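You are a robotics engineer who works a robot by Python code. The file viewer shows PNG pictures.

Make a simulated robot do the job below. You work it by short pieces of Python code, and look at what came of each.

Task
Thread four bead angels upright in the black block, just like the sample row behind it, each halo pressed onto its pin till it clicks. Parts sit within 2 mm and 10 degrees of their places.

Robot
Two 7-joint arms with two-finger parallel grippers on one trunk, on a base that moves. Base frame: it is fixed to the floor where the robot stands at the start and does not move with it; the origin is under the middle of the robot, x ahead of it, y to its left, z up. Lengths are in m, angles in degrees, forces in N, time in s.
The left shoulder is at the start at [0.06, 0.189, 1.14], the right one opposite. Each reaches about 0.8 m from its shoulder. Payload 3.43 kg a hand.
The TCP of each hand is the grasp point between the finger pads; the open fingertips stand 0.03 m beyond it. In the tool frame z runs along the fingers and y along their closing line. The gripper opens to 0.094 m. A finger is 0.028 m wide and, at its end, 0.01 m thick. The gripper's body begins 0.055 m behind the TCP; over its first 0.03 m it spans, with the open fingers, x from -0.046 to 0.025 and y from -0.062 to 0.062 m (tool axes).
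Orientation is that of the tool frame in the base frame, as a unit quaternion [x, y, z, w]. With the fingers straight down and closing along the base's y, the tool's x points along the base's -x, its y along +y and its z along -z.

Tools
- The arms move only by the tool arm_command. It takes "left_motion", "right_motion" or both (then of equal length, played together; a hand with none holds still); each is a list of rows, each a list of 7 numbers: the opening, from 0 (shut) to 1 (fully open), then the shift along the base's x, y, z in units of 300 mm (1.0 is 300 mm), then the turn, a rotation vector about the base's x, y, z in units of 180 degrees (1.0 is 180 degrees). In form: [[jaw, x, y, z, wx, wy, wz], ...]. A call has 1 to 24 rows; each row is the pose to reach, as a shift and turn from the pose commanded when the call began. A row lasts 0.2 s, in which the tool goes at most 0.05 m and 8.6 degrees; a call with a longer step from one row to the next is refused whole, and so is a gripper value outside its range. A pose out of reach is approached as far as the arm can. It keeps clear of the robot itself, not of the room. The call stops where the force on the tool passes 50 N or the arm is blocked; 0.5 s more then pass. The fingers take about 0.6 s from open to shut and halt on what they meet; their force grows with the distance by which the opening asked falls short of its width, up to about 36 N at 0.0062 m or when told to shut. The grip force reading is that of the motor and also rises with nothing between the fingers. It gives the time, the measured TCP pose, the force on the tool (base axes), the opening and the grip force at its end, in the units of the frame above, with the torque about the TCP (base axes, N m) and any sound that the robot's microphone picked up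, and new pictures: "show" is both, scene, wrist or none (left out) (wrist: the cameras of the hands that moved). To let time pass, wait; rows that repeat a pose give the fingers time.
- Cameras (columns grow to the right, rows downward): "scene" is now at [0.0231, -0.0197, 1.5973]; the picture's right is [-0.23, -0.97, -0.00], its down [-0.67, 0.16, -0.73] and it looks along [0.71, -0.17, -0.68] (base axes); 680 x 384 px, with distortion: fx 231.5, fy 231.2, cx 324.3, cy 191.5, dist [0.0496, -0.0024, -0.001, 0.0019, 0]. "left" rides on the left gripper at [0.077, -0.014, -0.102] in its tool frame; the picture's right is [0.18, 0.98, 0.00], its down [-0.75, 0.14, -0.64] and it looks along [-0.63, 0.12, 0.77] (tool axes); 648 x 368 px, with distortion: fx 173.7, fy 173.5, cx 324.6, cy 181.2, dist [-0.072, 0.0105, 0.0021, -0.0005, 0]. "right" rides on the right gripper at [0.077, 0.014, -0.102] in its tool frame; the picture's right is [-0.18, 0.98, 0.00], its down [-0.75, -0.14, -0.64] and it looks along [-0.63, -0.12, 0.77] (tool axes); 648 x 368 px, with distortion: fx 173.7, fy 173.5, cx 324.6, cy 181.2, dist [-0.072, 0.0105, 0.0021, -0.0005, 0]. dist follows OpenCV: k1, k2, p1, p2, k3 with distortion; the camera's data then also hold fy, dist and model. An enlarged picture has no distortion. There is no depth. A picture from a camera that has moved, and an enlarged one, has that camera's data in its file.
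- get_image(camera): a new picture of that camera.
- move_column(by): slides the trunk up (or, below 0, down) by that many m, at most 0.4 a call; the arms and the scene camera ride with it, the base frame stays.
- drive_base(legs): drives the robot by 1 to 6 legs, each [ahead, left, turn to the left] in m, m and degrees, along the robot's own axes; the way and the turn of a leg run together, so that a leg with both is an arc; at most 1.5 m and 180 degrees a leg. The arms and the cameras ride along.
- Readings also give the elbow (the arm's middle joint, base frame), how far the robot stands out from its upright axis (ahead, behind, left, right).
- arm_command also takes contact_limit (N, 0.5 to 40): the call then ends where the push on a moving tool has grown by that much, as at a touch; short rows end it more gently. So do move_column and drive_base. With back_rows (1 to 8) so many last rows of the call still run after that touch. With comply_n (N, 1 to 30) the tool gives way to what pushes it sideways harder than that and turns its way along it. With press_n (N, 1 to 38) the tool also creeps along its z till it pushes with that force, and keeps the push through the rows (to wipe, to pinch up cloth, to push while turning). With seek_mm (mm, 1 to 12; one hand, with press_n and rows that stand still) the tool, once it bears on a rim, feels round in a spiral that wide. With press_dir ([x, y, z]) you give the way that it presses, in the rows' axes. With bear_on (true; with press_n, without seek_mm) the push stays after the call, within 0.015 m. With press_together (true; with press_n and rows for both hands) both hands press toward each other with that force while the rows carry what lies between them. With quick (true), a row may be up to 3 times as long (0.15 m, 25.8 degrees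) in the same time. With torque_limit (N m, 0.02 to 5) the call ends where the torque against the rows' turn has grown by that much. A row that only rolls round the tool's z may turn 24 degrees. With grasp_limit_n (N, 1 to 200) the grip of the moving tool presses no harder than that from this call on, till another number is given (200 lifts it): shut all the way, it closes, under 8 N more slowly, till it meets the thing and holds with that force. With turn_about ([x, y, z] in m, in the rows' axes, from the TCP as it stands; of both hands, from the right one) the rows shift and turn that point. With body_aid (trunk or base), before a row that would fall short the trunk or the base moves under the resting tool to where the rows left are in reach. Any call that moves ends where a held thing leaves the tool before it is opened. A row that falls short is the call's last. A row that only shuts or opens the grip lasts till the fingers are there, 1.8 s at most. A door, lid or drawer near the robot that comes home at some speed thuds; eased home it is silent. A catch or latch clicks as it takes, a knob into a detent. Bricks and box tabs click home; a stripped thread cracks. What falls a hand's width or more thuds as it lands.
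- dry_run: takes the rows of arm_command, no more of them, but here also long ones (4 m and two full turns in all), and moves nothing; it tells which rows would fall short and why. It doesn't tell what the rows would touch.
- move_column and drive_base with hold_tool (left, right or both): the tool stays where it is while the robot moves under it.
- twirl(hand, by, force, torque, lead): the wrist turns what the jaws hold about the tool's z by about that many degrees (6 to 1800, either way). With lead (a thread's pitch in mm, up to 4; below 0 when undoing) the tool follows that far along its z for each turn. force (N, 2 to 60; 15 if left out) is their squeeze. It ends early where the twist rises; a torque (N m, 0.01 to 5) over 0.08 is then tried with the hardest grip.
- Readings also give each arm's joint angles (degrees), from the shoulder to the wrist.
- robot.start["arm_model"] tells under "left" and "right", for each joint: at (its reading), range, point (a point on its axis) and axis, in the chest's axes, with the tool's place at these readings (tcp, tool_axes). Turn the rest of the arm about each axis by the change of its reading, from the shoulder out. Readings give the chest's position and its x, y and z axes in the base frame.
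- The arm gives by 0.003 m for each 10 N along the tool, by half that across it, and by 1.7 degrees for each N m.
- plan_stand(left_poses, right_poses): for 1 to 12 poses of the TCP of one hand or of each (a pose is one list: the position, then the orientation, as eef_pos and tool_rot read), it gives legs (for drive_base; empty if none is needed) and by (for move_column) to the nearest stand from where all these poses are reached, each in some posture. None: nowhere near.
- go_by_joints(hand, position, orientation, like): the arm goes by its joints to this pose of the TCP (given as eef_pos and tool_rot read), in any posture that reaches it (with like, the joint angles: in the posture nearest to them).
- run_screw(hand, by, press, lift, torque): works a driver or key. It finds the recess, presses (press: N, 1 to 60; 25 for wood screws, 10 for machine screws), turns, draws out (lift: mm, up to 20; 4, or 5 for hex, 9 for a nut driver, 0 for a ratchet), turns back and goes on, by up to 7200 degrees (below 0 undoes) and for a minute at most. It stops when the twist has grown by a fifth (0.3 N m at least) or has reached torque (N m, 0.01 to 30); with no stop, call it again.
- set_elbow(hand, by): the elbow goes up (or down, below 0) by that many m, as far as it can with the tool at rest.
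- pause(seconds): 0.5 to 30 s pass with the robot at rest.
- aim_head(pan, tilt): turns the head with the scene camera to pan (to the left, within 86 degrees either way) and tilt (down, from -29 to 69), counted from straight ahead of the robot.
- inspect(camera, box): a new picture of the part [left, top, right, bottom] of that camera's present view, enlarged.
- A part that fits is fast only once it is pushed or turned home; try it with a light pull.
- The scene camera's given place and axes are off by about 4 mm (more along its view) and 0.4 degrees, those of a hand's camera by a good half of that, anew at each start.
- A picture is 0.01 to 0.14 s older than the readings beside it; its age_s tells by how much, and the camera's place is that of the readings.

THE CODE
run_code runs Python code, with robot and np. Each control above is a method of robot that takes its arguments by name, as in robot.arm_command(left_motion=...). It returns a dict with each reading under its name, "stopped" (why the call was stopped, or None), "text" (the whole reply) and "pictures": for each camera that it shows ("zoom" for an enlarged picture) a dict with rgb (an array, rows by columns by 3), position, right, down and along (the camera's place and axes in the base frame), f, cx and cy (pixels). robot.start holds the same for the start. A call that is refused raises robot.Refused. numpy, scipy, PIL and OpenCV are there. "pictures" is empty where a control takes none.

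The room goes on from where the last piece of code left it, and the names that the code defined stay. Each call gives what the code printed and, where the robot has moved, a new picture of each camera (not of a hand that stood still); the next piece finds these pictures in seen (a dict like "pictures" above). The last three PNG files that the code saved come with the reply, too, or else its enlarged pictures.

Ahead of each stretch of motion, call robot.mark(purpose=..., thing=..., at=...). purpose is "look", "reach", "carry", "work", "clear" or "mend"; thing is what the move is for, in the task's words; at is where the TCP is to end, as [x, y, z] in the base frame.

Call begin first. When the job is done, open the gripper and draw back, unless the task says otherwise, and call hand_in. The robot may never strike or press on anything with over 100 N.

Request:
begin()

```text
The code runs in /workdir/runs/start0.
clock: 0.0
left_eef_pos: [0.4044, 0.0881, 1.0919]
left_tool_rot: [0.0, 1.0, 0.0, 0.0]
left_contact_force: [0.5, 0.7, 0.6]
left_moment: [-0.03, 0.03, 0.0]
left_finger_gap: 0.0939
left_finger_force: 0.0
left_joint angles: [-16.3, 9.5, 13.0, 103.8, 0.0, 53.8, 16.3]
left_elbow: [0.1722, 0.1568, 1.4296]
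right_eef_pos: [0.3332, -0.2445, 1.0971]
right_tool_rot: [0.001, 1.0, 0.0, -0.001]
right_contact_force: [0.5, -0.7, -0.4]
right_moment: [0.01, 0.0, -0.01]
right_finger_gap: 0.0939
right_finger_force: 0.0
right_joint angles: [11.5, -2.2, 9.9, 122.7, 0.0, 49.6, -11.5]
right_elbow: [0.1103, -0.1999, 1.45]
trunk travel left (down, up): [-0.712, 0.278]
robot x, y, heading: [-0.0029, 0.002, 0.1]
stands out: [0.453, 0.23, 0.27, 0.307]
chest position: [0.0025, -0.0011, 1.14]
chest axes: [[1.0, 0.0, -0.001], [0.0, 1.0, 0.0004], [0.001, -0.0004, 1.0]]
head pan, tilt: [-13.1, 43.0]
at 0 s; pictures: scene, right, left
```

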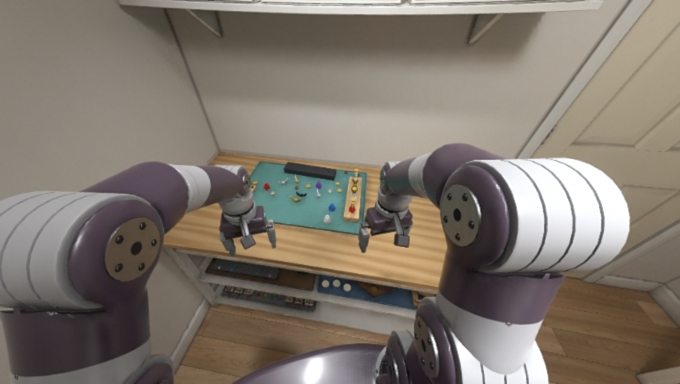

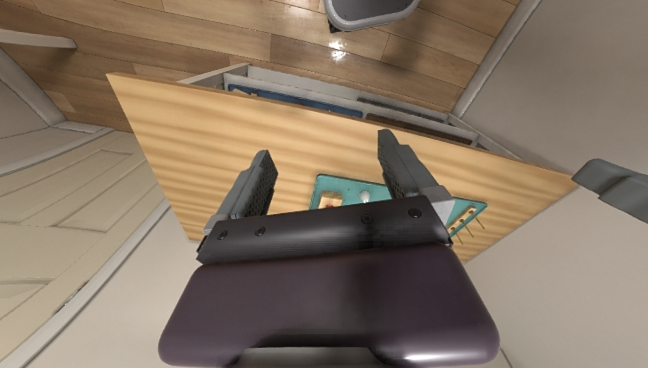

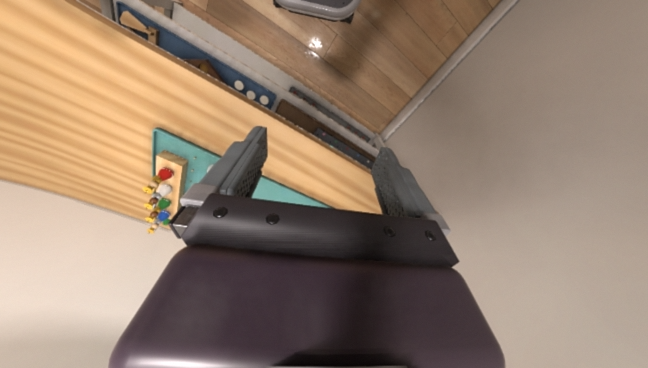

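```python
print(robot.start.keys())
print({k:v for k,v in robot.start['pictures']['scene'].items() if k!='rgb'})
r=robot.inspect(camera='scene',box=[235,145,385,240])
print(r['text'])
print({k:v for k,v in r['pictures']['zoom'].items() if k!='rgb'})
print(r['pictures']['zoom']['rgb'].shape)
print(robot.start['arm_model'])
```

```text
dict_keys(['stopped', 'text', 'clock', 'left_eef_pos', 'left_tool_rot', 'left_contact_force', 'left_moment', 'left_finger_gap', 'left_finger_force', 'left_joint angles', 'left_elbow', 'right_eef_pos', 'right_tool_rot', 'right_contact_force', 'right_moment', 'right_finger_gap', 'right_finger_force', 'right_joint angles', 'right_elbow', 'trunk travel left (down, up)', 'robot x, y, heading', 'stands out', 'chest position', 'chest axes', 'head pan, tilt', 'pictures', 'arm_model'])
{'position': array([ 0.0231, -0.0197,  1.5973]), 'right': array([-2.273e-01, -9.738e-01, -1.000e-04]), 'down': array([-0.6653,  0.1554, -0.7302]), 'along': array([ 0.7111, -0.1659, -0.6832]), 'f': 231.5, 'cx': 324.3, 'cy': 191.5, 'fy': 231.2, 'dist': array([ 0.0496, -0.0024, -0.001 ,  0.0019,  0.    ]), 'model': 'radial', 'age_s': 0.114}
4.05 times; it has an f, cx and cy of its own
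{'position': array([ 0.0231, -0.0197,  1.5973]), 'right': array([-2.273e-01, -9.738e-01, -1.000e-04]), 'down': array([-0.6653,  0.1554, -0.7302]), 'along': array([ 0.7111, -0.1659, -0.6832]), 'f': 938.6, 'cx': 397.6, 'cy': 188.2, 'age_s': 0.114}
(385, 680, 3)
{'left': {'at': [-16.25, 9.48, 12.97, 103.78, 0.0, 53.76, 16.25], 'range': [[-129.0, 129.0], [-18.0, 155.0], [-26.0, 95.0], [2.0, 147.0], [-164.0, 164.0], [-115.0, 55.0], [-172.0, 172.0]], 'point': [[0.059, 0.1892, -0.0996], [0.0589, 0.1893, 0.0004], [0.0839, 0.182, 0.157], [0.1727, 0.1561, 0.2906], [0.2594, 0.1308, 0.2675], [0.402, 0.0893, 0.1589], [0.402, 0.0892, 0.0889]], 'axis': [[-0.001, 0.0004, 1.0], [0.2799, 0.96, -0.0001], [0.2799, 0.96, -0.0001], [0.2799, 0.96, -0.0001], [-0.7749, 0.226, 0.5903], [0.2799, 0.96, 0.0], [-0.001, 0.0003, 1.0]], 'slides': [False, False, False, False, False, False, False], 'tcp': [0.4022, 0.0892, -0.0461], 'tool_axes': [[-1.0, 0.0, -0.001], [0.0, 1.0, -0.0003], [0.001, -0.0003, -1.0]]}, 'right': {'at': [11.51, -2.19, 9.94, 122.67, -0.01, 49.58, -11.51], 'range': [[-129.0, 129.0], [-18.0, 155.0], [-26.0, 95.0], [2.0, 147.0], [-164.0, 164.0], [-115.0, 55.0], [-172.0, 172.0]], 'point': [[0.059, -0.1884, -0.0995], [0.0589, -0.1884, 0.0005], [0.0528, -0.1871, 0.1592], [0.1073, -0.1982, 0.3119], [0.194, -0.2159, 0.2822], [0.3313, -0.2438, 0.1631], [0.3313, -0.2439, 0.0931]], 'axis': [[0.001, -0.0004, -1.0], [0.1996, 0.9799, -0.0002], [0.1996, 0.9799, -0.0002], [0.1996, 0.9799, -0.0002], [0.7466, -0.1522, -0.6476], [0.1995, 0.9799, -0.0002], [0.0009, -0.0004, -1.0]], 'slides': [False, False, False, False, False, False, False], 'tcp': [0.3315, -0.2439, -0.0419], 'tool_axes': [[-1.0, -0.0001, -0.0009], [-0.0001, 1.0, -0.0004], [0.0009, -0.0004, -1.0]]}}
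at 0 s; pictures: 002_zoom.png
```

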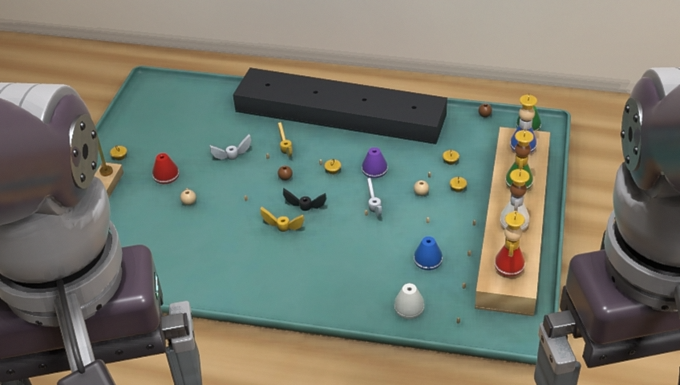

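```python
from PIL import Image
import cv2
def zoom(cam,box,name=None):
    r=robot.inspect(camera=cam,box=box)
    z=r['pictures']['zoom']
    return z
Z={}
Z['a']=zoom('scene',[335,160,375,225])
Z['b']=zoom('scene',[245,160,310,205])
Z['c']=zoom('scene',[290,160,355,205])
for k in Z: print(k,Z[k]['rgb'].shape,Z[k]['f'])
```

```text
a (385, 680, 3) 1370.4
b (385, 680, 3) 1978.9
c (385, 680, 3) 1978.9
at 0 s; pictures: 003_zoom.png, 004_zoom.png, 005_zoom.png
```

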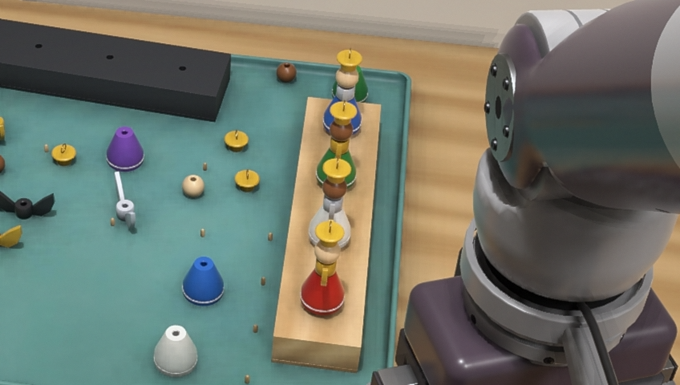

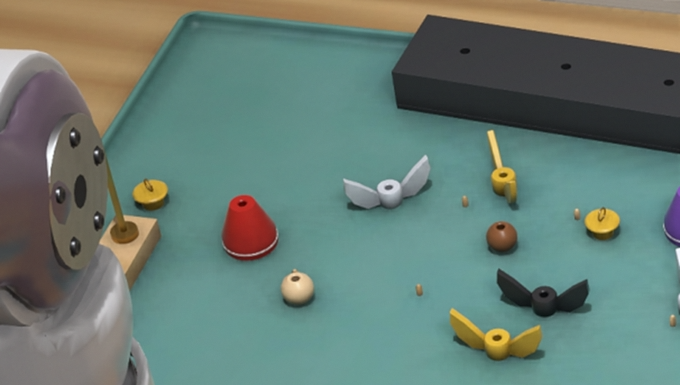

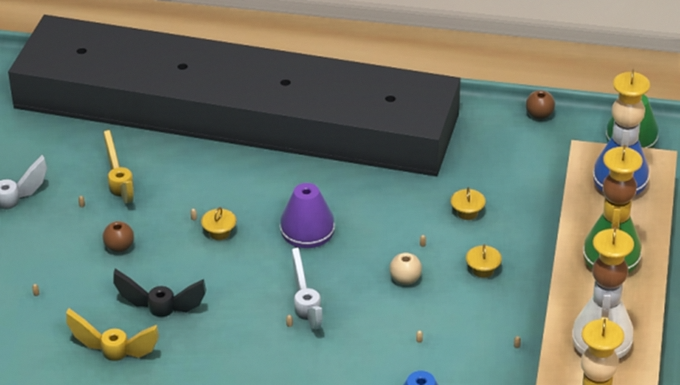

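```python
Z['l']=zoom('left',[125,145,215,240])
Z['r']=zoom('right',[420,185,510,260])
Z['r2']=zoom('right',[300,165,400,220])
for k in ['l','r','r2']: print(k,{a:b for a,b in Z[k].items() if a!='rgb'})
```

```text
l {'position': array([0.3282, 0.0746, 1.1954]), 'right': array([-0.184 ,  0.9829,  0.0014]), 'down': array([0.7547, 0.1404, 0.6408]), 'along': array([ 0.6297,  0.1189, -0.7677]), 'f': 618.6, 'cx': 915.0, 'cy': 144.1, 'age_s': 0.131}
r {'position': array([ 0.2579, -0.2315,  1.1987]), 'right': array([ 1.829e-01,  9.831e-01, -6.000e-04]), 'down': array([ 0.7551, -0.1402,  0.6403]), 'along': array([ 0.6295, -0.1175, -0.7681]), 'f': 785.6, 'cx': -356.9, 'cy': -16.2, 'age_s': 0.106}
r2 {'position': array([ 0.2579, -0.2315,  1.1987]), 'right': array([ 1.829e-01,  9.831e-01, -6.000e-04]), 'down': array([ 0.7551, -0.1402,  0.6403]), 'along': array([ 0.6295, -0.1175, -0.7681]), 'f': 1110.2, 'cx': 157.7, 'cy': 112.9, 'age_s': 0.106}
at 0 s; pictures: 006_zoom.png, 007_zoom.png, 008_zoom.png
```

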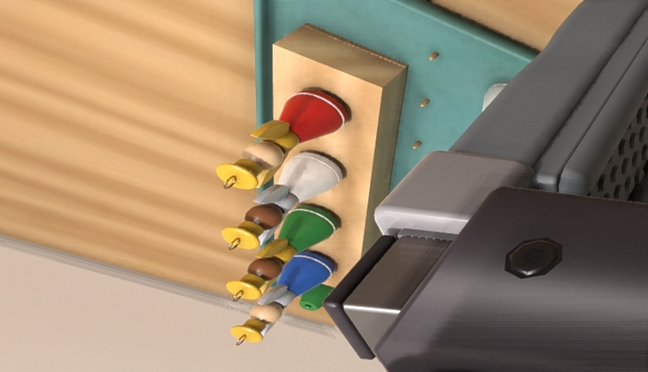

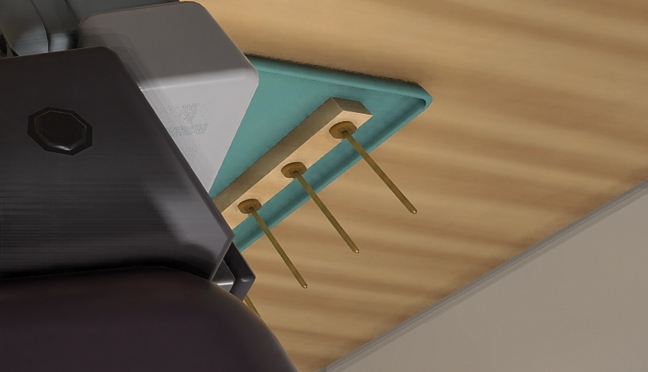

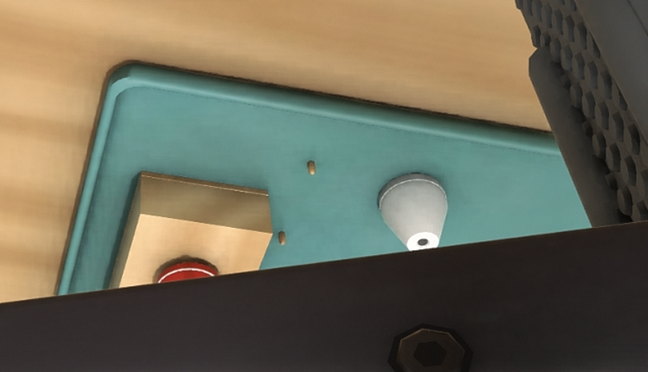

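```python
def ray(p,u,v):
    if 'dist' in p and p.get('dist') is not None:
        K=np.array([[p['f'],0,p['cx']],[0,p.get('fy',p['f']),p['cy']],[0,0,1]])
        n=cv2.undistortPoints(np.array([[[u,v]]],float),K,np.array(p['dist'],float))[0,0]
    else:
        n=np.array([(u-p['cx'])/p['f'],(v-p['cy'])/p['f']])
    d=p['along']+n[0]*p['right']+n[1]*p['down']
    return np.array(p['position']),d/np.linalg.norm(d)
def proj(p,X):
    X=np.atleast_2d(X)-p['position']
    c=np.stack([X@p['right'],X@p['down'],X@p['along']],1)
    if 'dist' in p and p.get('dist') is not None:
        K=np.array([[p['f'],0,p['cx']],[0,p.get('fy',p['f']),p['cy']],[0,0,1]])
        uv=cv2.projectPoints(c,np.zeros(3),np.zeros(3),K,np.array(p['dist'],float))[0][:,0]
    else:
        uv=np.stack([p['cx']+p['f']*c[:,0]/c[:,2],p['cy']+p['f']*c[:,1]/c[:,2]],1)
    return uv if len(uv)>1 else uv[0]
def onz(p,u,v,z):
    o,d=ray(p,u,v); return o+d*(z-o[2])/d[2]
def tri(obs):
    A=np.zeros((3,3));b=np.zeros(3);R=[]
    for p,u,v in obs:
        o,d=ray(p,u,v);M=np.eye(3)-np.outer(d,d);A+=M;b+=M@o;R.append((o,M))
    X=np.linalg.solve(A,b)
    return X,[float(np.linalg.norm(M@(X-o))) for o,M in R]
np.set_printoptions(precision=4,suppress=True)
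# white cone top hole
print('white top',tri([(Z['a'],176,333),(Z['r2'],423,242)]))
print('peg',tri([(Z['a'],247,378),(Z['r2'],311,167),(Z['l'],434,56)]))
print('peg2',tri([(Z['a'],255,328),(Z['r2'],282,238),(Z['l'],425,103)]))
print('red halo',tri([(Z['a'],330,234),(Z['l'],237,177)]))
print('blue halo',tri([(Z['a'],349,58),(Z['l'],247,334)]))
print('corner',tri([(Z['a'],273,338),(Z['l'],396,68+10),(Z['r2'],272,233)]))
Z['d']=zoom('scene',[340,165,370,200])
Z['e']=zoom('scene',[340,190,370,225])
Z['f']=zoom('left',[138,160,185,205])
```

```text
white top (array([ 0.6559, -0.1797,  0.8382]), [0.001969071100833085, 0.00196907110083293])
peg (array([ 0.6288, -0.2266,  0.8062]), [0.002097868274087917, 0.0022562188268326665, 0.00037208491178886897])
peg2 (array([ 0.6748, -0.2458,  0.8064]), [0.0015903064109409884, 0.002125392296526038, 0.0008552287144315158])
red halo (array([ 0.6642, -0.2934,  0.9103]), [0.0013106379784010704, 0.0013106379784010764])
blue halo (array([ 0.8534, -0.3722,  0.9105]), [0.0012466881695553252, 0.0012466881695554213])
corner (array([ 0.6466, -0.2496,  0.8235]), [0.0033810425115335043, 0.004727132215723916, 0.002617423033945477])
at 0 s; pictures: 009_zoom.png, 010_zoom.png, 011_zoom.png
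```

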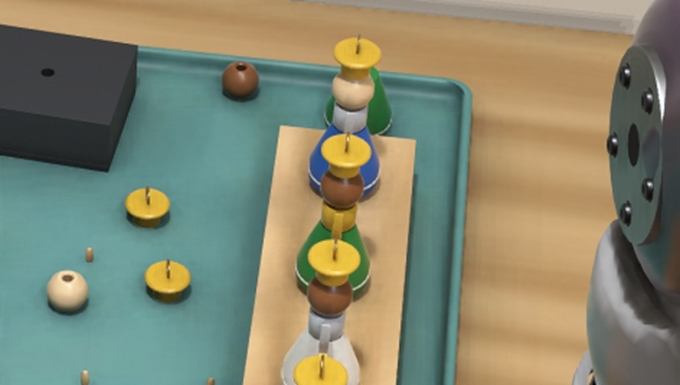

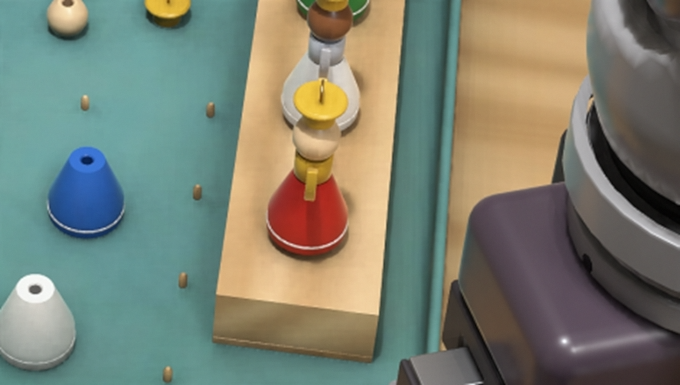

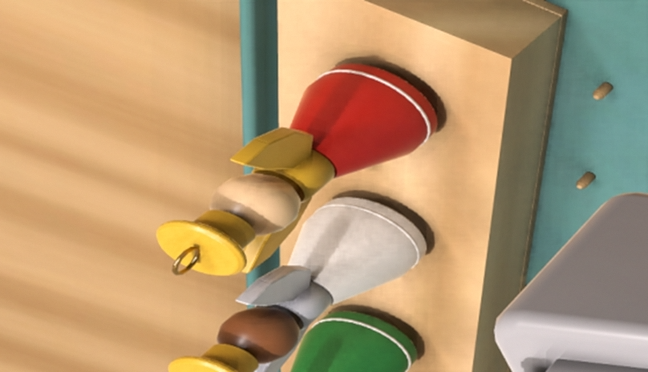

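```python
zm=0.802
c=Z['c'];b=Z['b'];a=Z['a']
print('block bottom corners',onz(c,14,108,zm),onz(c,438,174,zm))
for h in [0.825,0.83,0.835]:
    print(h,'top corners',onz(c,10,72,h),onz(c,440,138,h),onz(c,460,78,h),onz(c,44,16,h))
    print('holes',[onz(c,u,v,h) for u,v in [(81,51),(182,67),(285,83),(390,99)]])
items={'red':(b,243,202,0.036),'purple':(c,307,191,0.036),'blue':(a,204,265,0.036),'white':(a,176,333,0.036),
'silver1':(b,389,187,0.012),'gold1':(b,503,174,0.012),'black':(b,544,294,0.012),'gold2':(b,497,338,0.012),'silver2':(c,307,297,0.012),
'light1':(b,296,279,0.018),'dark1':(b,502,227,0.018),'light2':(c,406,259,0.018),'dark2':(c,541,95,0.018),
'halo1':(b,150,191,0.01),'halo2':(c,218,220,0.01),'halo3':(c,468,202,0.01),'halo4':(c,484,258,0.01),'pin4':(b,124,231,0.02)}
for k,(p,u,v,h) in items.items(): print(k,onz(p,u,v,zm+h))
for u,v in [(343,129),(294,169),(249,206)]: print('pin',onz(Z['r'],u,v,zm+0.02))
print(onz(Z['r'],430,97,zm+0.005),onz(Z['r2'],115,68,zm+0.005),onz(b,185,14,zm+0.005),onz(a,410,74,zm+0.005))
```

```text
block bottom corners [ 1.0489 -0.033   0.802 ] [ 0.9233 -0.2821  0.802 ]
0.825 top corners [ 1.0568 -0.0339  0.825 ] [ 0.93   -0.2845  0.825 ] [ 0.9853 -0.3124  0.825 ] [ 1.1125 -0.0621  0.825 ]
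holes [array([ 1.0687, -0.081 ,  0.825 ]), array([ 1.037 , -0.1419,  0.825 ]), array([ 1.0056, -0.2028,  0.825 ]), array([ 0.9745, -0.2638,  0.825 ])]
0.83 top corners [ 1.0501 -0.0339  0.83  ] [ 0.9242 -0.2828  0.83  ] [ 0.9791 -0.3105  0.83  ] [ 1.1055 -0.0618  0.83  ]
holes [array([ 1.0619, -0.0806,  0.83  ]), array([ 1.0304, -0.1411,  0.83  ]), array([ 0.9992, -0.2017,  0.83  ]), array([ 0.9684, -0.2623,  0.83  ])]
0.835 top corners [ 1.0434 -0.0338  0.835 ] [ 0.9183 -0.2811  0.835 ] [ 0.9729 -0.3086  0.835 ] [ 1.0984 -0.0616  0.835 ]
holes [array([ 1.0551, -0.0802,  0.835 ]), array([ 1.0239, -0.1403,  0.835 ]), array([ 0.9929, -0.2005,  0.835 ]), array([ 0.9622, -0.2607,  0.835 ])]
red [0.9349 0.0643 0.838 ]
purple [ 0.8852 -0.1915  0.838 ]
blue [ 0.7198 -0.2179  0.838 ]
white [ 0.6584 -0.1809  0.838 ]
silver1 [ 0.9576 -0.0199  0.814 ]
gold1 [ 0.9539 -0.0889  0.814 ]
black [ 0.8434 -0.0967  0.814 ]
gold2 [ 0.8143 -0.0655  0.814 ]
silver2 [ 0.822  -0.1775  0.814 ]
light1 [0.8817 0.0401 0.82  ]
dark1 [ 0.8991 -0.081   0.82  ]
light2 [ 0.8339 -0.2387  0.82  ]
dark2 [ 0.9629 -0.3597  0.82  ]
halo1 [0.9892 0.1216 0.812 ]
halo2 [ 0.9009 -0.1401  0.812 ]
halo3 [ 0.8827 -0.2898  0.812 ]
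halo4 [ 0.8327 -0.2856  0.812 ]
pin4 [0.9437 0.1352 0.822 ]
pin [0.7978 0.1928 0.822 ]
pin [0.8428 0.1735 0.822 ]
pin [0.889  0.1539 0.822 ]
[0.7915 0.259  0.807 ] [ 0.5499 -0.3053  0.807 ] [1.1776 0.0965 0.807 ] [ 0.9409 -0.4726  0.807 ]
at 0 s; pictures: none, as the robot has not moved
```

```python
S=robot.start['pictures']
th=np.radians(-23.0); e1=np.array([np.cos(th),np.sin(th),0]); e2=np.array([-np.sin(th),np.cos(th),0])
def B(X): return np.array([X@e1,X@e2,X[2]])
for u,v in [(107,73),(300,109),(450,147),(570,175)]: print('front edge R',B(onz(S['right'],u,v,0.797)))
for u,v in [(165,246),(300,268),(438,289)]: print('front edge S',B(onz(S['scene'],u,v,0.797)))
for u,v in [(222,150),(380,167),(440,170)]: print('back edge S',B(onz(S['scene'],u,v,0.797)))
for z in [0.1,0.2,0.3]:
    print('base',z,onz(S['left'],318,19,z),onz(S['right'],345,30,z),onz(S['right'],415,12,z),onz(S['left'],355,15,z),onz(S['left'],278,8,z))
print('pegs')
for p,u,v in [(a,247,378),(a,255,328),(a,263,281),(a,270,236),(a,202,232),(a,205,166),(a,113,221),(a,46,147),(b,419,289),(b,464,201),(b,294,272)]:
    print(B(onz(p,u,v,0.806)))
for k in S: Image.fromarray(S[k]['rgb']).resize((1360,768),Image.LANCZOS).save(f'st_{k}.png')
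```

```text
front edge R [ 0.4584 -0.56    0.797 ]
front edge R [ 0.459  -0.1405  0.797 ]
front edge R [0.4649 0.2618 0.797 ]
front edge R [0.4509 0.7397 0.797 ]
front edge S [0.45   0.7073 0.797 ]
front edge S [0.4446 0.1553 0.797 ]
front edge S [ 0.454  -0.3313  0.797 ]
back edge S [1.1335 0.8259 0.797 ]
back edge S [ 1.1264 -0.139   0.797 ]
back edge S [ 1.1522 -0.4623  0.797 ]
base 0.1 [0.2349 0.0269 0.1   ] [ 0.2188 -0.122   0.1   ] [0.2002 0.2177 0.1   ] [0.1862 0.1968 0.1   ] [ 0.226  -0.1641  0.1   ]
base 0.2 [0.2435 0.0313 0.2   ] [ 0.2224 -0.132   0.2   ] [0.2054 0.1768 0.2   ] [0.1992 0.1857 0.2   ] [ 0.2353 -0.1423  0.2   ]
base 0.3 [0.252  0.0356 0.3   ] [ 0.2259 -0.1419  0.3   ] [0.2107 0.1359 0.3   ] [0.2121 0.1745 0.3   ] [ 0.2447 -0.1205  0.3   ]
pegs
[0.6701 0.0365 0.806 ]
[0.7192 0.0365 0.806 ]
[0.7688 0.0362 0.806 ]
[0.8194 0.0364 0.806 ]
[0.8145 0.0916 0.806 ]
[0.8941 0.1009 0.806 ]
[0.8146 0.1656 0.806 ]
[0.8948 0.2411 0.806 ]
[0.8139 0.3154 0.806 ]
[0.8933 0.3108 0.806 ]
[0.8152 0.3916 0.806 ]
at 0 s; pictures: st_scene.png, st_right.png, st_left.png
```

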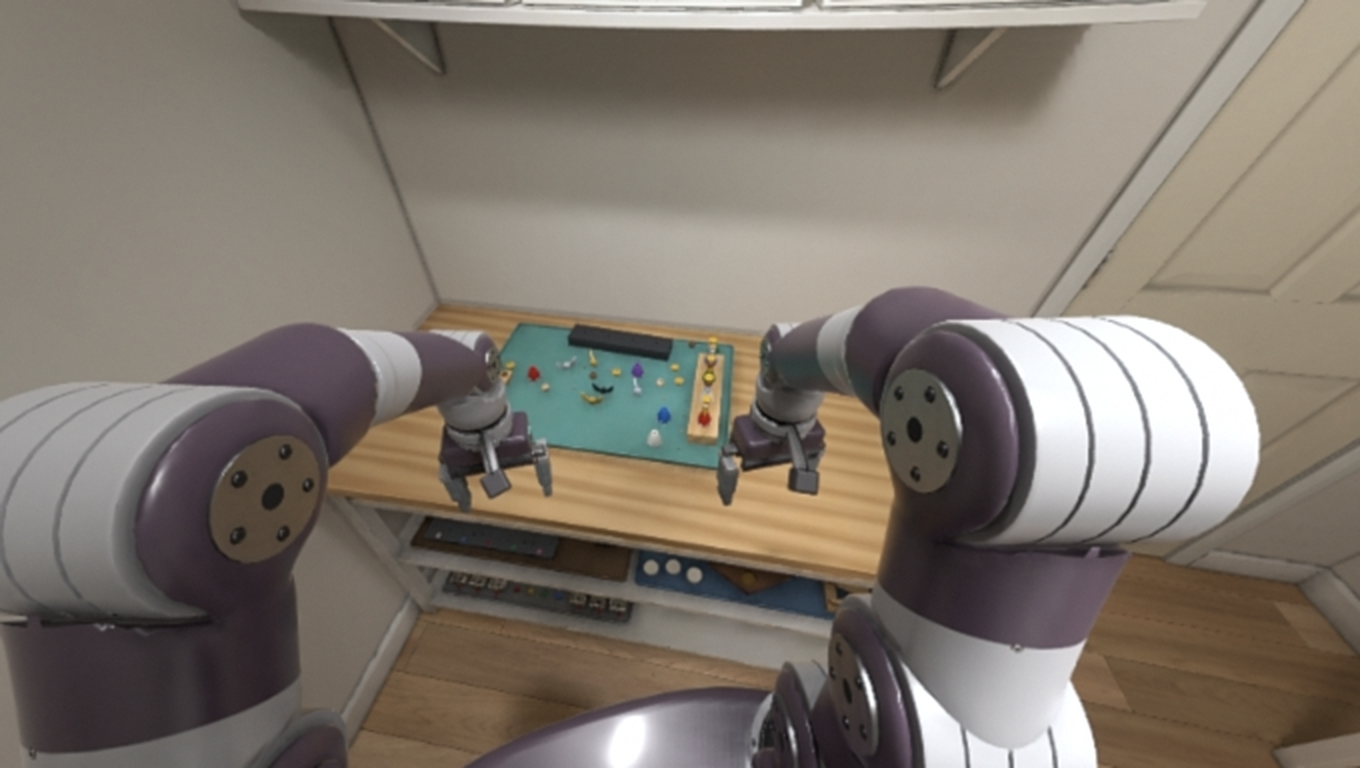

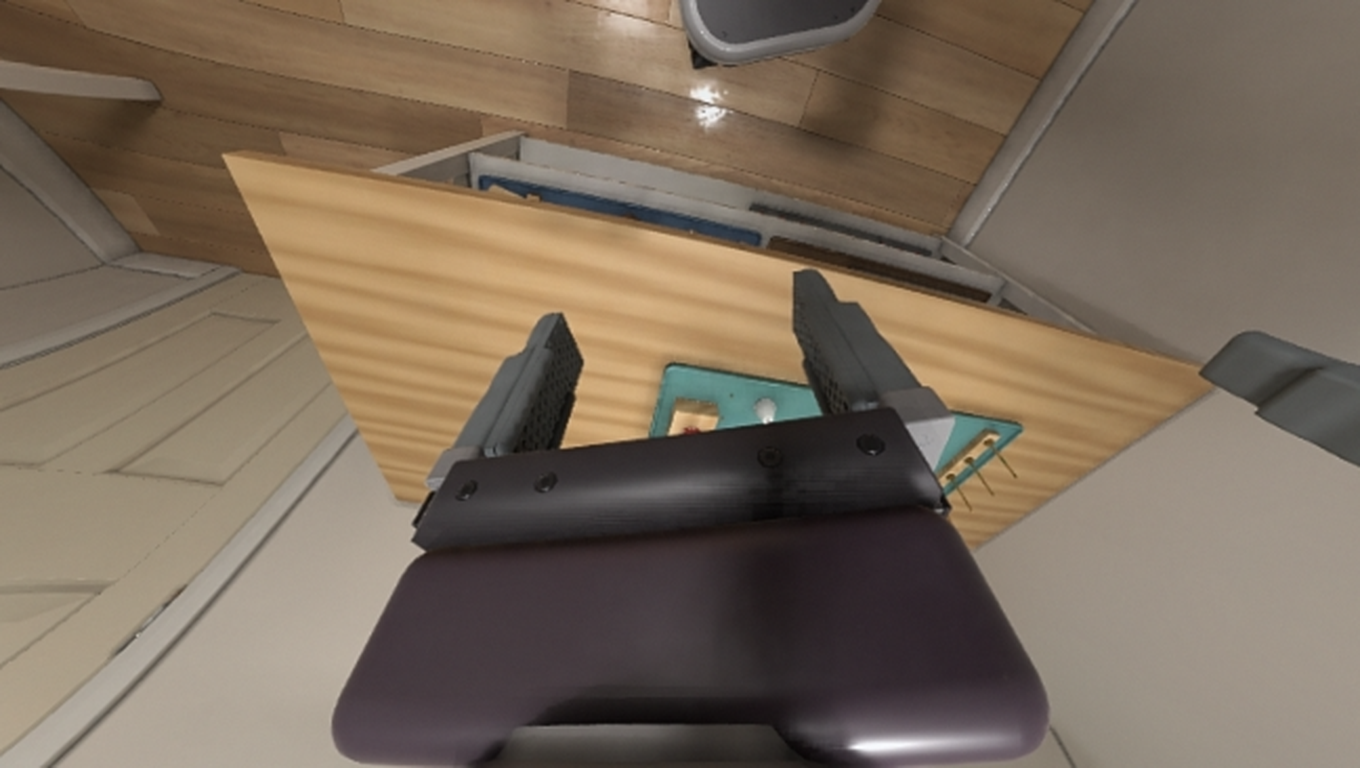

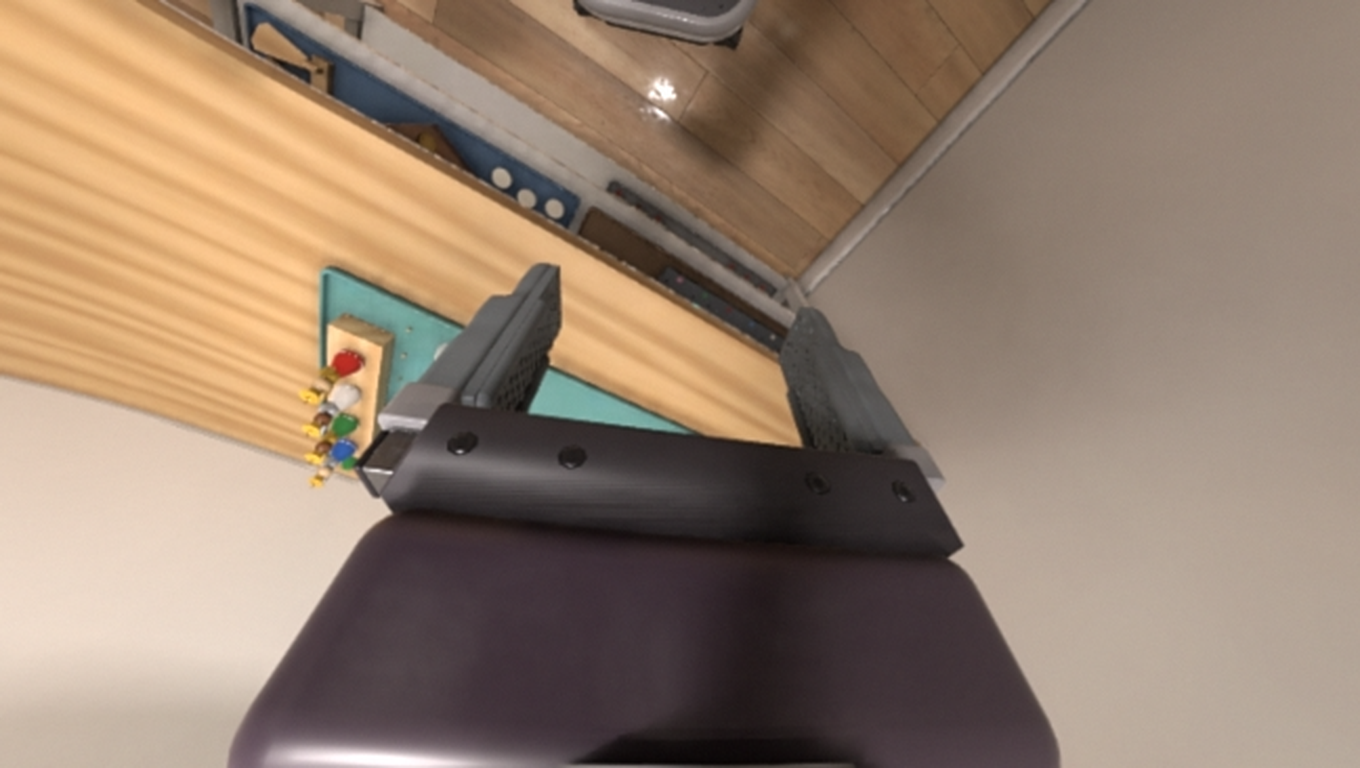

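```python
from scipy.spatial.transform import Rotation as Rot
def Wd(a1,a2,z): return a1*e1+a2*e2+np.array([0,0,z])
R0=Rot.from_quat([0,1,0,0])
def ori(yaw,tilt=0,roll=0):
    # yaw: heading (deg, base frame) of the direction the fingers lean to; tilt: lean from vertical; roll about the fingers
    return Rot.from_euler('z',yaw,degrees=True)*Rot.from_euler('y',-tilt,degrees=True)*R0*Rot.from_euler('z',roll,degrees=True)
def pose(p,R): return [float(x) for x in p]+[float(x) for x in R.as_quat()]
H=[np.array([1.0619,-0.0806,0.83]),np.array([1.0304,-0.1411,0.83]),np.array([0.9992,-0.2017,0.83]),np.array([0.9684,-0.2623,0.83])]
up=np.array([0,0,1.])
def show_stand(r):
    print(r['text'])
    if r.get('legs'):
        x,y,h=robot.start['robot x, y, heading']
        print([ (k,r[k]) for k in r if k not in('text','pictures')])
for tilt in [0,20,35]:
    r=robot.plan_stand(left_poses=[pose(h+0.08*up,ori(-23,tilt)) for h in H[:2]],right_poses=[pose(h+0.08*up,ori(-23,tilt)) for h in H[2:]])
    print(tilt); show_stand(r)
r=robot.plan_stand(left_poses=[pose(h+0.08*up,ori(-23,0)) for h in H]); show_stand(r)
r=robot.plan_stand(left_poses=[pose(Wd(1.3,0.2,0.95),ori(-23,0))]); show_stand(r)
for u,v in [(215,305),(310,325),(410,335)]: print('floor',B(onz(S['scene'],u,v,0.0)))
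print(B(onz(S['right'],261,68,0)),B(onz(S['right'],472,122,0)))
```

```text
0
legs: None
by: None
20
legs: None
by: None
35
legs: None
by: None
legs: None
by: None
legs: None
by: None
floor [0.5155 0.8026 0.    ]
floor [0.5022 0.1641 0.    ]
floor [ 0.5579 -0.436   0.    ]
[ 0.5226 -0.4591  0.    ] [0.5143 1.0358 0.    ]
at 0 s; pictures: scene
```

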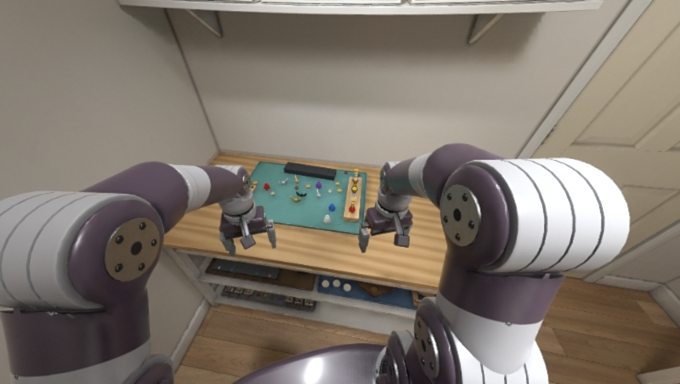

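```python
Z['u1']=zoom('scene',[160,235,330,330])
Z['u2']=zoom('right',[170,0,500,160])
Z['u3']=zoom('left',[150,0,450,170])
for tilt in [45,60,75,90]:
    r=robot.plan_stand(left_poses=[pose(h+0.08*up,ori(-23,tilt)) for h in H[:2]],right_poses=[pose(h+0.08*up,ori(-23,tilt)) for h in H[2:]])
    print(tilt); show_stand(r)
for a1 in [0.6,0.7,0.8,0.85,0.9,0.95,1.0]:
    r=robot.plan_stand(left_poses=[pose(Wd(a1,0.24,0.9),ori(-23,0))]); print(a1);show_stand(r)
```

```text
45
legs: None
by: None
60
legs: None
by: None
75
legs: None
by: None
90
legs: [[0.3, 0.15, 0.0], [0.0, 0.0, -30.0]]
by: -0.2
[('stopped', None), ('legs', [[0.3, 0.15, 0.0], [0.0, 0.0, -30.0]]), ('by', -0.2)]
0.6
legs: [[0.15, -0.075, 0.0]]
by: 0.0
[('stopped', None), ('legs', [[0.15, -0.075, 0.0]]), ('by', 0.0)]
0.7
legs: [[0.225, 0.0, 0.0], [0.0, 0.0, -15.0]]
by: 0.0
[('stopped', None), ('legs', [[0.225, 0.0, 0.0], [0.0, 0.0, -15.0]]), ('by', 0.0)]
0.8
legs: [[0.225, -0.075, 0.0], [0.0, 0.0, -30.0]]
by: 0.0
[('stopped', None), ('legs', [[0.225, -0.075, 0.0], [0.0, 0.0, -30.0]]), ('by', 0.0)]
0.85
legs: [[0.225, 0.0, 0.0], [0.0, 0.0, -90.0]]
by: 0.0
[('stopped', None), ('legs', [[0.225, 0.0, 0.0], [0.0, 0.0, -90.0]]), ('by', 0.0)]
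0.9
legs: [[0.225, 0.0, 0.0], [0.0, 0.0, -90.0]]
by: 0.0
[('stopped', None), ('legs', [[0.225, 0.0, 0.0], [0.0, 0.0, -90.0]]), ('by', 0.0)]
0.95
legs: None
by: None
1.0
legs: None
by: None
at 0 s; pictures: scene, 018_zoom.png, 019_zoom.png, 020_zoom.png
```

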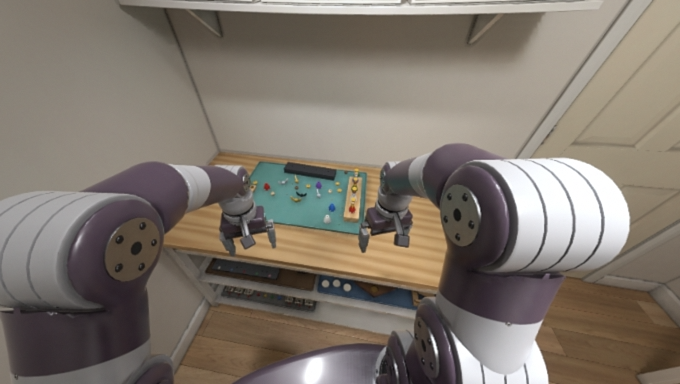

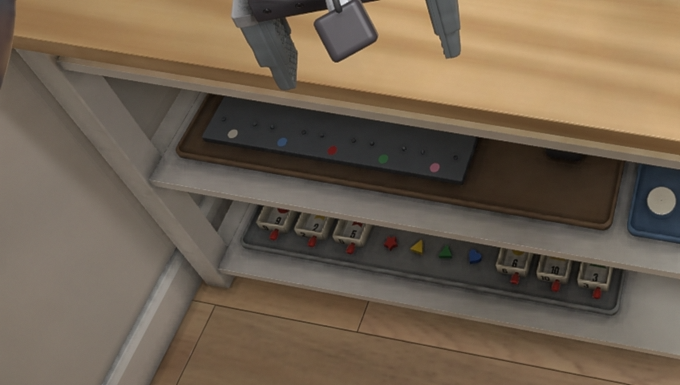

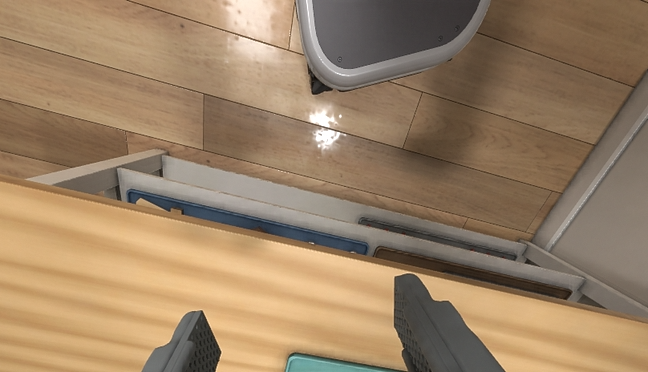

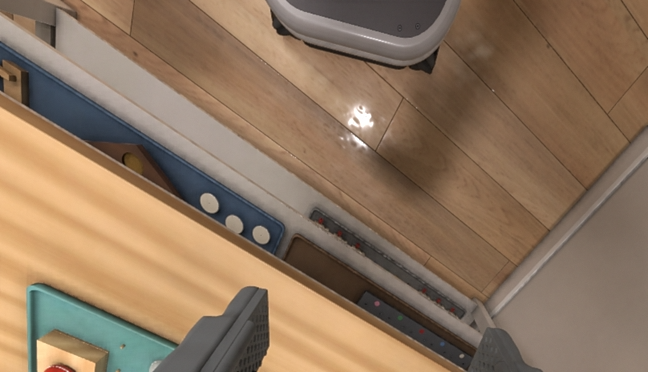

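```python
u1,u2,u3=Z['u1'],Z['u2'],Z['u3']
X,e=tri([(u1,219,270),(u2,529,241),(u3,477,299)]);print('low shelf corner',B(X),e)
X,e=tri([(u1,149,181),(u2,586,279)]);print('mid shelf corner',B(X),e)
X,e=tri([(u1,661,201),(u3,261,234)]);print('white disc',B(X),e)
X,e=tri([(u2,340,58),(u3,296,2)]);print('base screw?',X,e)
X,e=tri([(u2,441,41),(u3,400,27)]);print('base screw',X,e)
X,e=tri([(u2,455,33),(u3,418,26)]);print('base screw',X,e)
for z in [0.15,0.2,0.25]:
    print(z,[onz(u2,u,v,z)[:2] for u,v in [(296,0),(305,55),(320,82),(345,90),(400,78),(455,57),(476,33),(490,0)]])
    print(z,[onz(u3,u,v,z)[:2] for u,v in [(266,0),(280,25),(330,48),(400,67),(425,60),(448,30),(461,0)]])
print('wheels',onz(u2,316,94,0.03),onz(u3,430,73,0.03),onz(u3,276,35,0.03))
```

```text
low shelf corner [0.4893 0.75   0.1065] [0.010882058477287319, 0.007006949650990148, 0.0057230372308992115]
mid shelf corner [0.5066 0.772  0.3709] [0.002517142602701247, 0.0025171426027010475]
white disc [0.5932 0.0846 0.3811] [0.002400453476269861, 0.002400453476269939]
base screw? [ 0.1743 -0.1222  0.1692] [0.004927236274878884, 0.0049272362748789475]
base screw [0.1874 0.0911 0.2422] [0.002772698407867179, 0.0027726984078671607]
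base screw [0.1782 0.126  0.2258] [0.00399260872558158, 0.003992608725581606]
0.15 [array([ 0.0579, -0.2074]), array([ 0.147 , -0.2027]), array([ 0.2012, -0.1736]), array([ 0.2279, -0.1124]), array([0.231 , 0.0265]), array([0.2176, 0.158 ]), array([0.1852, 0.2013]), array([0.1381, 0.2231])]
0.15 [array([ 0.1851, -0.1879]), array([ 0.2153, -0.1596]), array([ 0.2297, -0.0513]), array([0.2304, 0.1073]), array([0.2092, 0.1599]), array([0.156 , 0.1961]), array([0.1106, 0.2093])]
0.2 [array([ 0.0675, -0.2086]), array([ 0.1523, -0.204 ]), array([ 0.2039, -0.1763]), array([ 0.2293, -0.118 ]), array([0.2323, 0.0142]), array([0.2195, 0.1395]), array([0.1887, 0.1807]), array([0.1438, 0.2015])]
0.2 [array([ 0.1919, -0.1753]), array([ 0.2207, -0.1484]), array([ 0.2344, -0.0453]), array([0.2351, 0.1057]), array([0.2149, 0.1558]), array([0.1642, 0.1903]), array([0.121 , 0.2028])]
0.25 [array([ 0.077 , -0.2097]), array([ 0.1576, -0.2054]), array([ 0.2067, -0.1791]), array([ 0.2308, -0.1237]), array([0.2335, 0.0019]), array([0.2215, 0.1209]), array([0.1922, 0.16  ]), array([0.1495, 0.1798])]
0.25 [array([ 0.1988, -0.1628]), array([ 0.2261, -0.1372]), array([ 0.2391, -0.0393]), array([0.2398, 0.1041]), array([0.2206, 0.1517]), array([0.1724, 0.1845]), array([0.1314, 0.1964])]
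wheels [ 0.2176 -0.1819  0.03  ] [0.2157 0.1886 0.03  ] [ 0.2206 -0.196   0.03  ]
at 0 s; pictures: none, as the robot has not moved
```

```python
Z['g1']=zoom('scene',[345,175,425,258])
Z['g2']=zoom('right',[560,140,648,235])
Z['g3']=zoom('right',[205,135,300,230])
print('green',tri([(Z['d'],356,72),(Z['l'],310,305)]), B(onz(Z['d'],358,115,0.805)))
for u,v in [(480,122),(520,62),(555,12)]: print('wall',B(onz(S['right'],u,v,0.0)))
for u,v in [(400,148),(460,78),(530,6)]: print('wall',B(onz(S['left'],u,v,0.0)))
print('pole',B(onz(S['right'],78,48,0.0)),B(onz(S['scene'],640,377,0.0)))
```

```text
green (array([ 0.9268, -0.405 ,  0.8368]), [8.688347809210932e-05, 8.688347809184132e-05]) [ 1.0184 -0.0142  0.805 ]
wall [0.4979 1.0972 0.    ]
wall [0.1077 1.0669 0.    ]
wall [-0.1143  1.0448  0.    ]
wall [0.4923 1.0554 0.    ]
wall [-0.0747  0.9904  0.    ]
wall [-0.4901  0.981   0.    ]
pole [ 0.607  -1.5428  0.    ] [ 0.6025 -1.5589  0.    ]
at 0 s; pictures: 033_zoom.png, 034_zoom.png, 035_zoom.png
```

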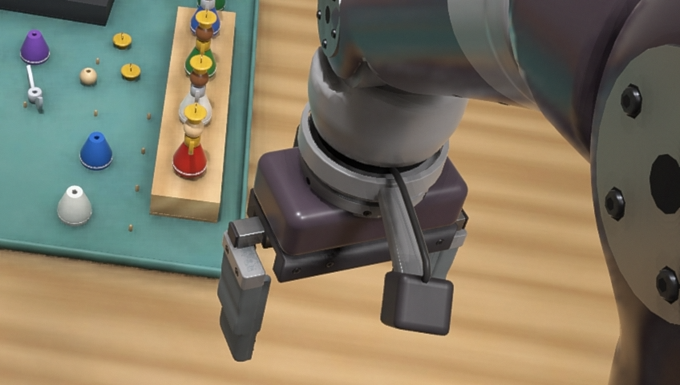

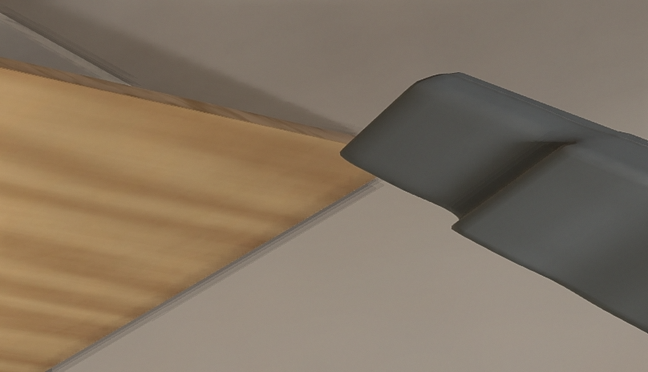

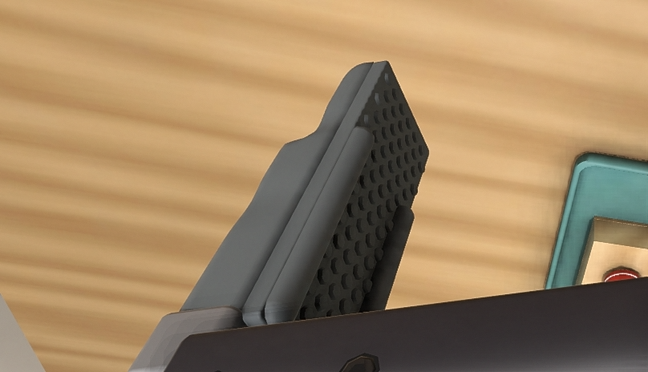

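```python
Z['w1']=zoom('scene',[290,188,312,206])
Z['w2']=zoom('scene',[278,172,304,188])
Z['w3']=zoom('right',[465,212,502,258])
def totool(X,side,rd):
    return Rot.from_quat(rd[side+'_tool_rot']).inv().apply(X-np.array(rd[side+'_eef_pos']))
def tool_ray(p,u,v,side,rd):
    o,d=ray(p,u,v);R=Rot.from_quat(rd[side+'_tool_rot']).inv()
    return R.apply(o-np.array(rd[side+'_eef_pos'])),R.apply(d)
for u,v in [(386,61),(429,152),(372,128),(413,208)]:
    o,d=tool_ray(Z['g3'],u,v,'right',robot.start); print(o+d*(-0.047-o[1])/d[1], o+d*(0.03-o[2])/d[2])
```

```text
[ 0.0139 -0.047   0.025 ] [ 0.0115 -0.0493  0.03  ]
[-0.0123 -0.047   0.0261] [-0.015  -0.0488  0.03  ]
[ 0.009  -0.047   0.0066] [-0.0054 -0.06    0.03  ]
[-0.0134 -0.047   0.0069] [-0.0324 -0.0598  0.03  ]
at 0 s; pictures: 036_zoom.png, 037_zoom.png, 038_zoom.png
```

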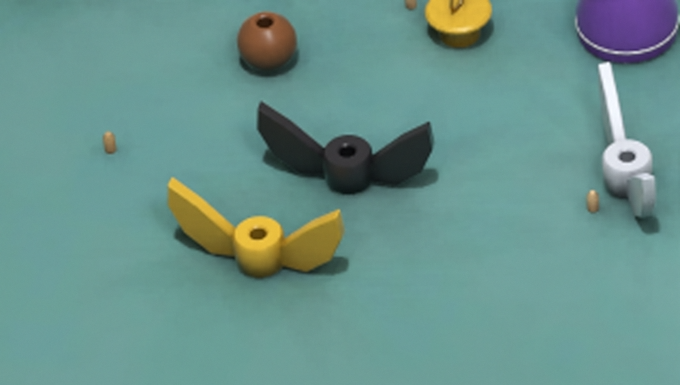

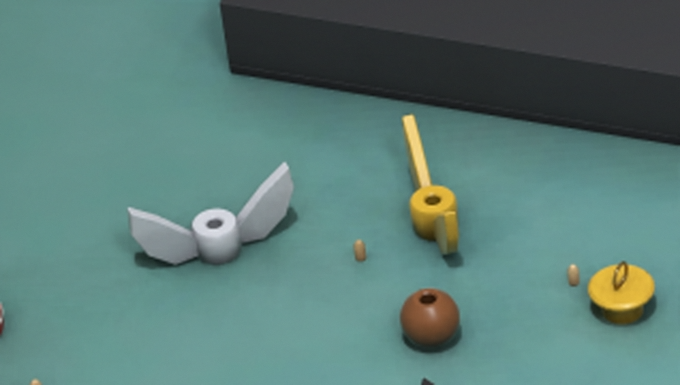

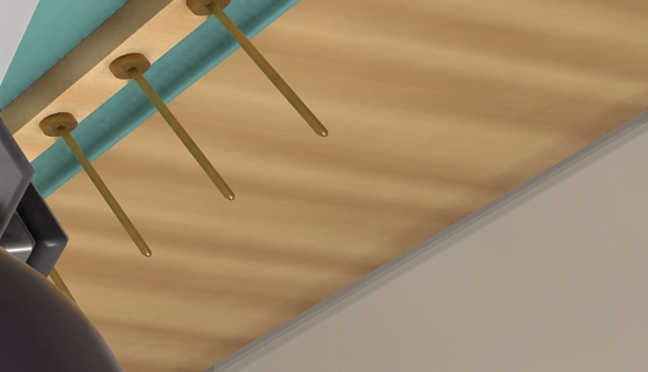

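```python
def size(p,px,X): return px*((X-p['position'])@p['along'])/p['f']
def height(p,base,u,v):
    o,d=ray(p,u,v)
    t=((base[:2]-o[:2])@d[:2])/(d[:2]@d[:2]); return (o+t*d)[2]
w1,w2,w3=Z['w1'],Z['w2'],Z['w3']
print(w1['f'],w2['f'],w3['f'])
X=onz(w1,258,233,0.815);print('gold2 hub',B(X),'dia',size(w1,47,X),'hole',size(w1,17,X),'bottom z',height(w1,X,259,259))
for z in [0.82,0.825,0.83]:
    A_,B_=onz(w1,171,180,z),onz(w1,340,212,z);print(z,B(A_),B(B_),B((A_+B_)/2),np.linalg.norm(A_-B_))
X=onz(w2,429,319,0.811);print('head',B(X),size(w2,59,X))
X=onz(w2,622,287,0.812);print('halo',B(X),size(w2,66,X),size(w2,45,X),'bottom',height(w2,X,623,308),'ring',height(w2,X,621,262))
X=onz(Z['e'],86,203,0.805);print('cone',B(X),size(Z['e'],77,X),size(Z['e'],29,X),'top',height(Z['e'],X,87,160))
for (u,v),(u2_,v2) in [((129,65),(231,198)),((58,124),(148,254))]:
    X=onz(w3,u,v,0.822);print('pin',B(X),height(w3,X,u2_,v2),size(w3,36,X),size(w3,8,X))
print('pin4',tri([(b,124,231),(Z['w3'],-5,177)]))
from scipy.optimize import least_squares
AM=robot.start['arm_model']
def fk(side,q):
    m=AM[side];T=np.eye(4)
    pts=[]
    for i in range(7):
        ax=np.array(m['axis'][i]);ax=ax/np.linalg.norm(ax);p=np.array(m['point'][i])
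        pts.append((T@np.r_[p,1])[:3])
        R=Rot.from_rotvec(ax*np.radians(q[i]-m['at'][i])).as_matrix()
        M=np.eye(4);M[:3,:3]=R;M[:3,3]=p-R@p;T=T@M
    return (T@np.r_[m['tcp'],1])[:3],T[:3,:3]@np.array(m['tool_axes']).T,pts
print(fk('right',robot.start['right_joint angles'])[:2])
```

```text
3773.2 3773.2 1264.8
gold2 hub [0.7748 0.2578 0.815 ] dia 0.013756815180498996 hole 0.00497586932060602 bottom z 0.804264325183018
0.82 [0.787  0.2871 0.82  ] [0.7825 0.2347 0.82  ] [0.7848 0.2609 0.82  ] 0.052598578335779474
0.825 [0.7822 0.2852 0.825 ] [0.7777 0.2331 0.825 ] [0.7799 0.2592 0.825 ] 0.052260236779521976
0.83 [0.7773 0.2833 0.83  ] [0.7728 0.2316 0.83  ] [0.7751 0.2574 0.83  ] 0.051921895223264534
head [0.86   0.2783 0.811 ] 0.018310518762385868
halo [0.8837 0.2223 0.812 ] 0.020647164418423136 0.01407761210347032 bottom 0.803168732775171 ring 0.822392397111976
cone [0.7554 0.0818 0.805 ] 0.032549436315906156 0.012258878612484137 top 0.8312746158474736
pin [0.7085 0.4888 0.822 ] 0.8929778663127421 0.017369026841075958 0.003859783742461324
pin [0.7581 0.4893 0.822 ] 0.8923992174282016 0.0182530075037937 0.0040562238897319325
pin4 (array([0.9398, 0.1363, 0.8219]), [0.003006973597607728, 0.0030069735976075004])
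(array([ 0.3314, -0.2438, -0.0418]), array([[-1.    ,  0.    ,  0.0009],
       [ 0.    ,  1.    , -0.0003],
       [-0.0009, -0.0003, -1.    ]]))
at 0 s; pictures: none, as the robot has not moved
```

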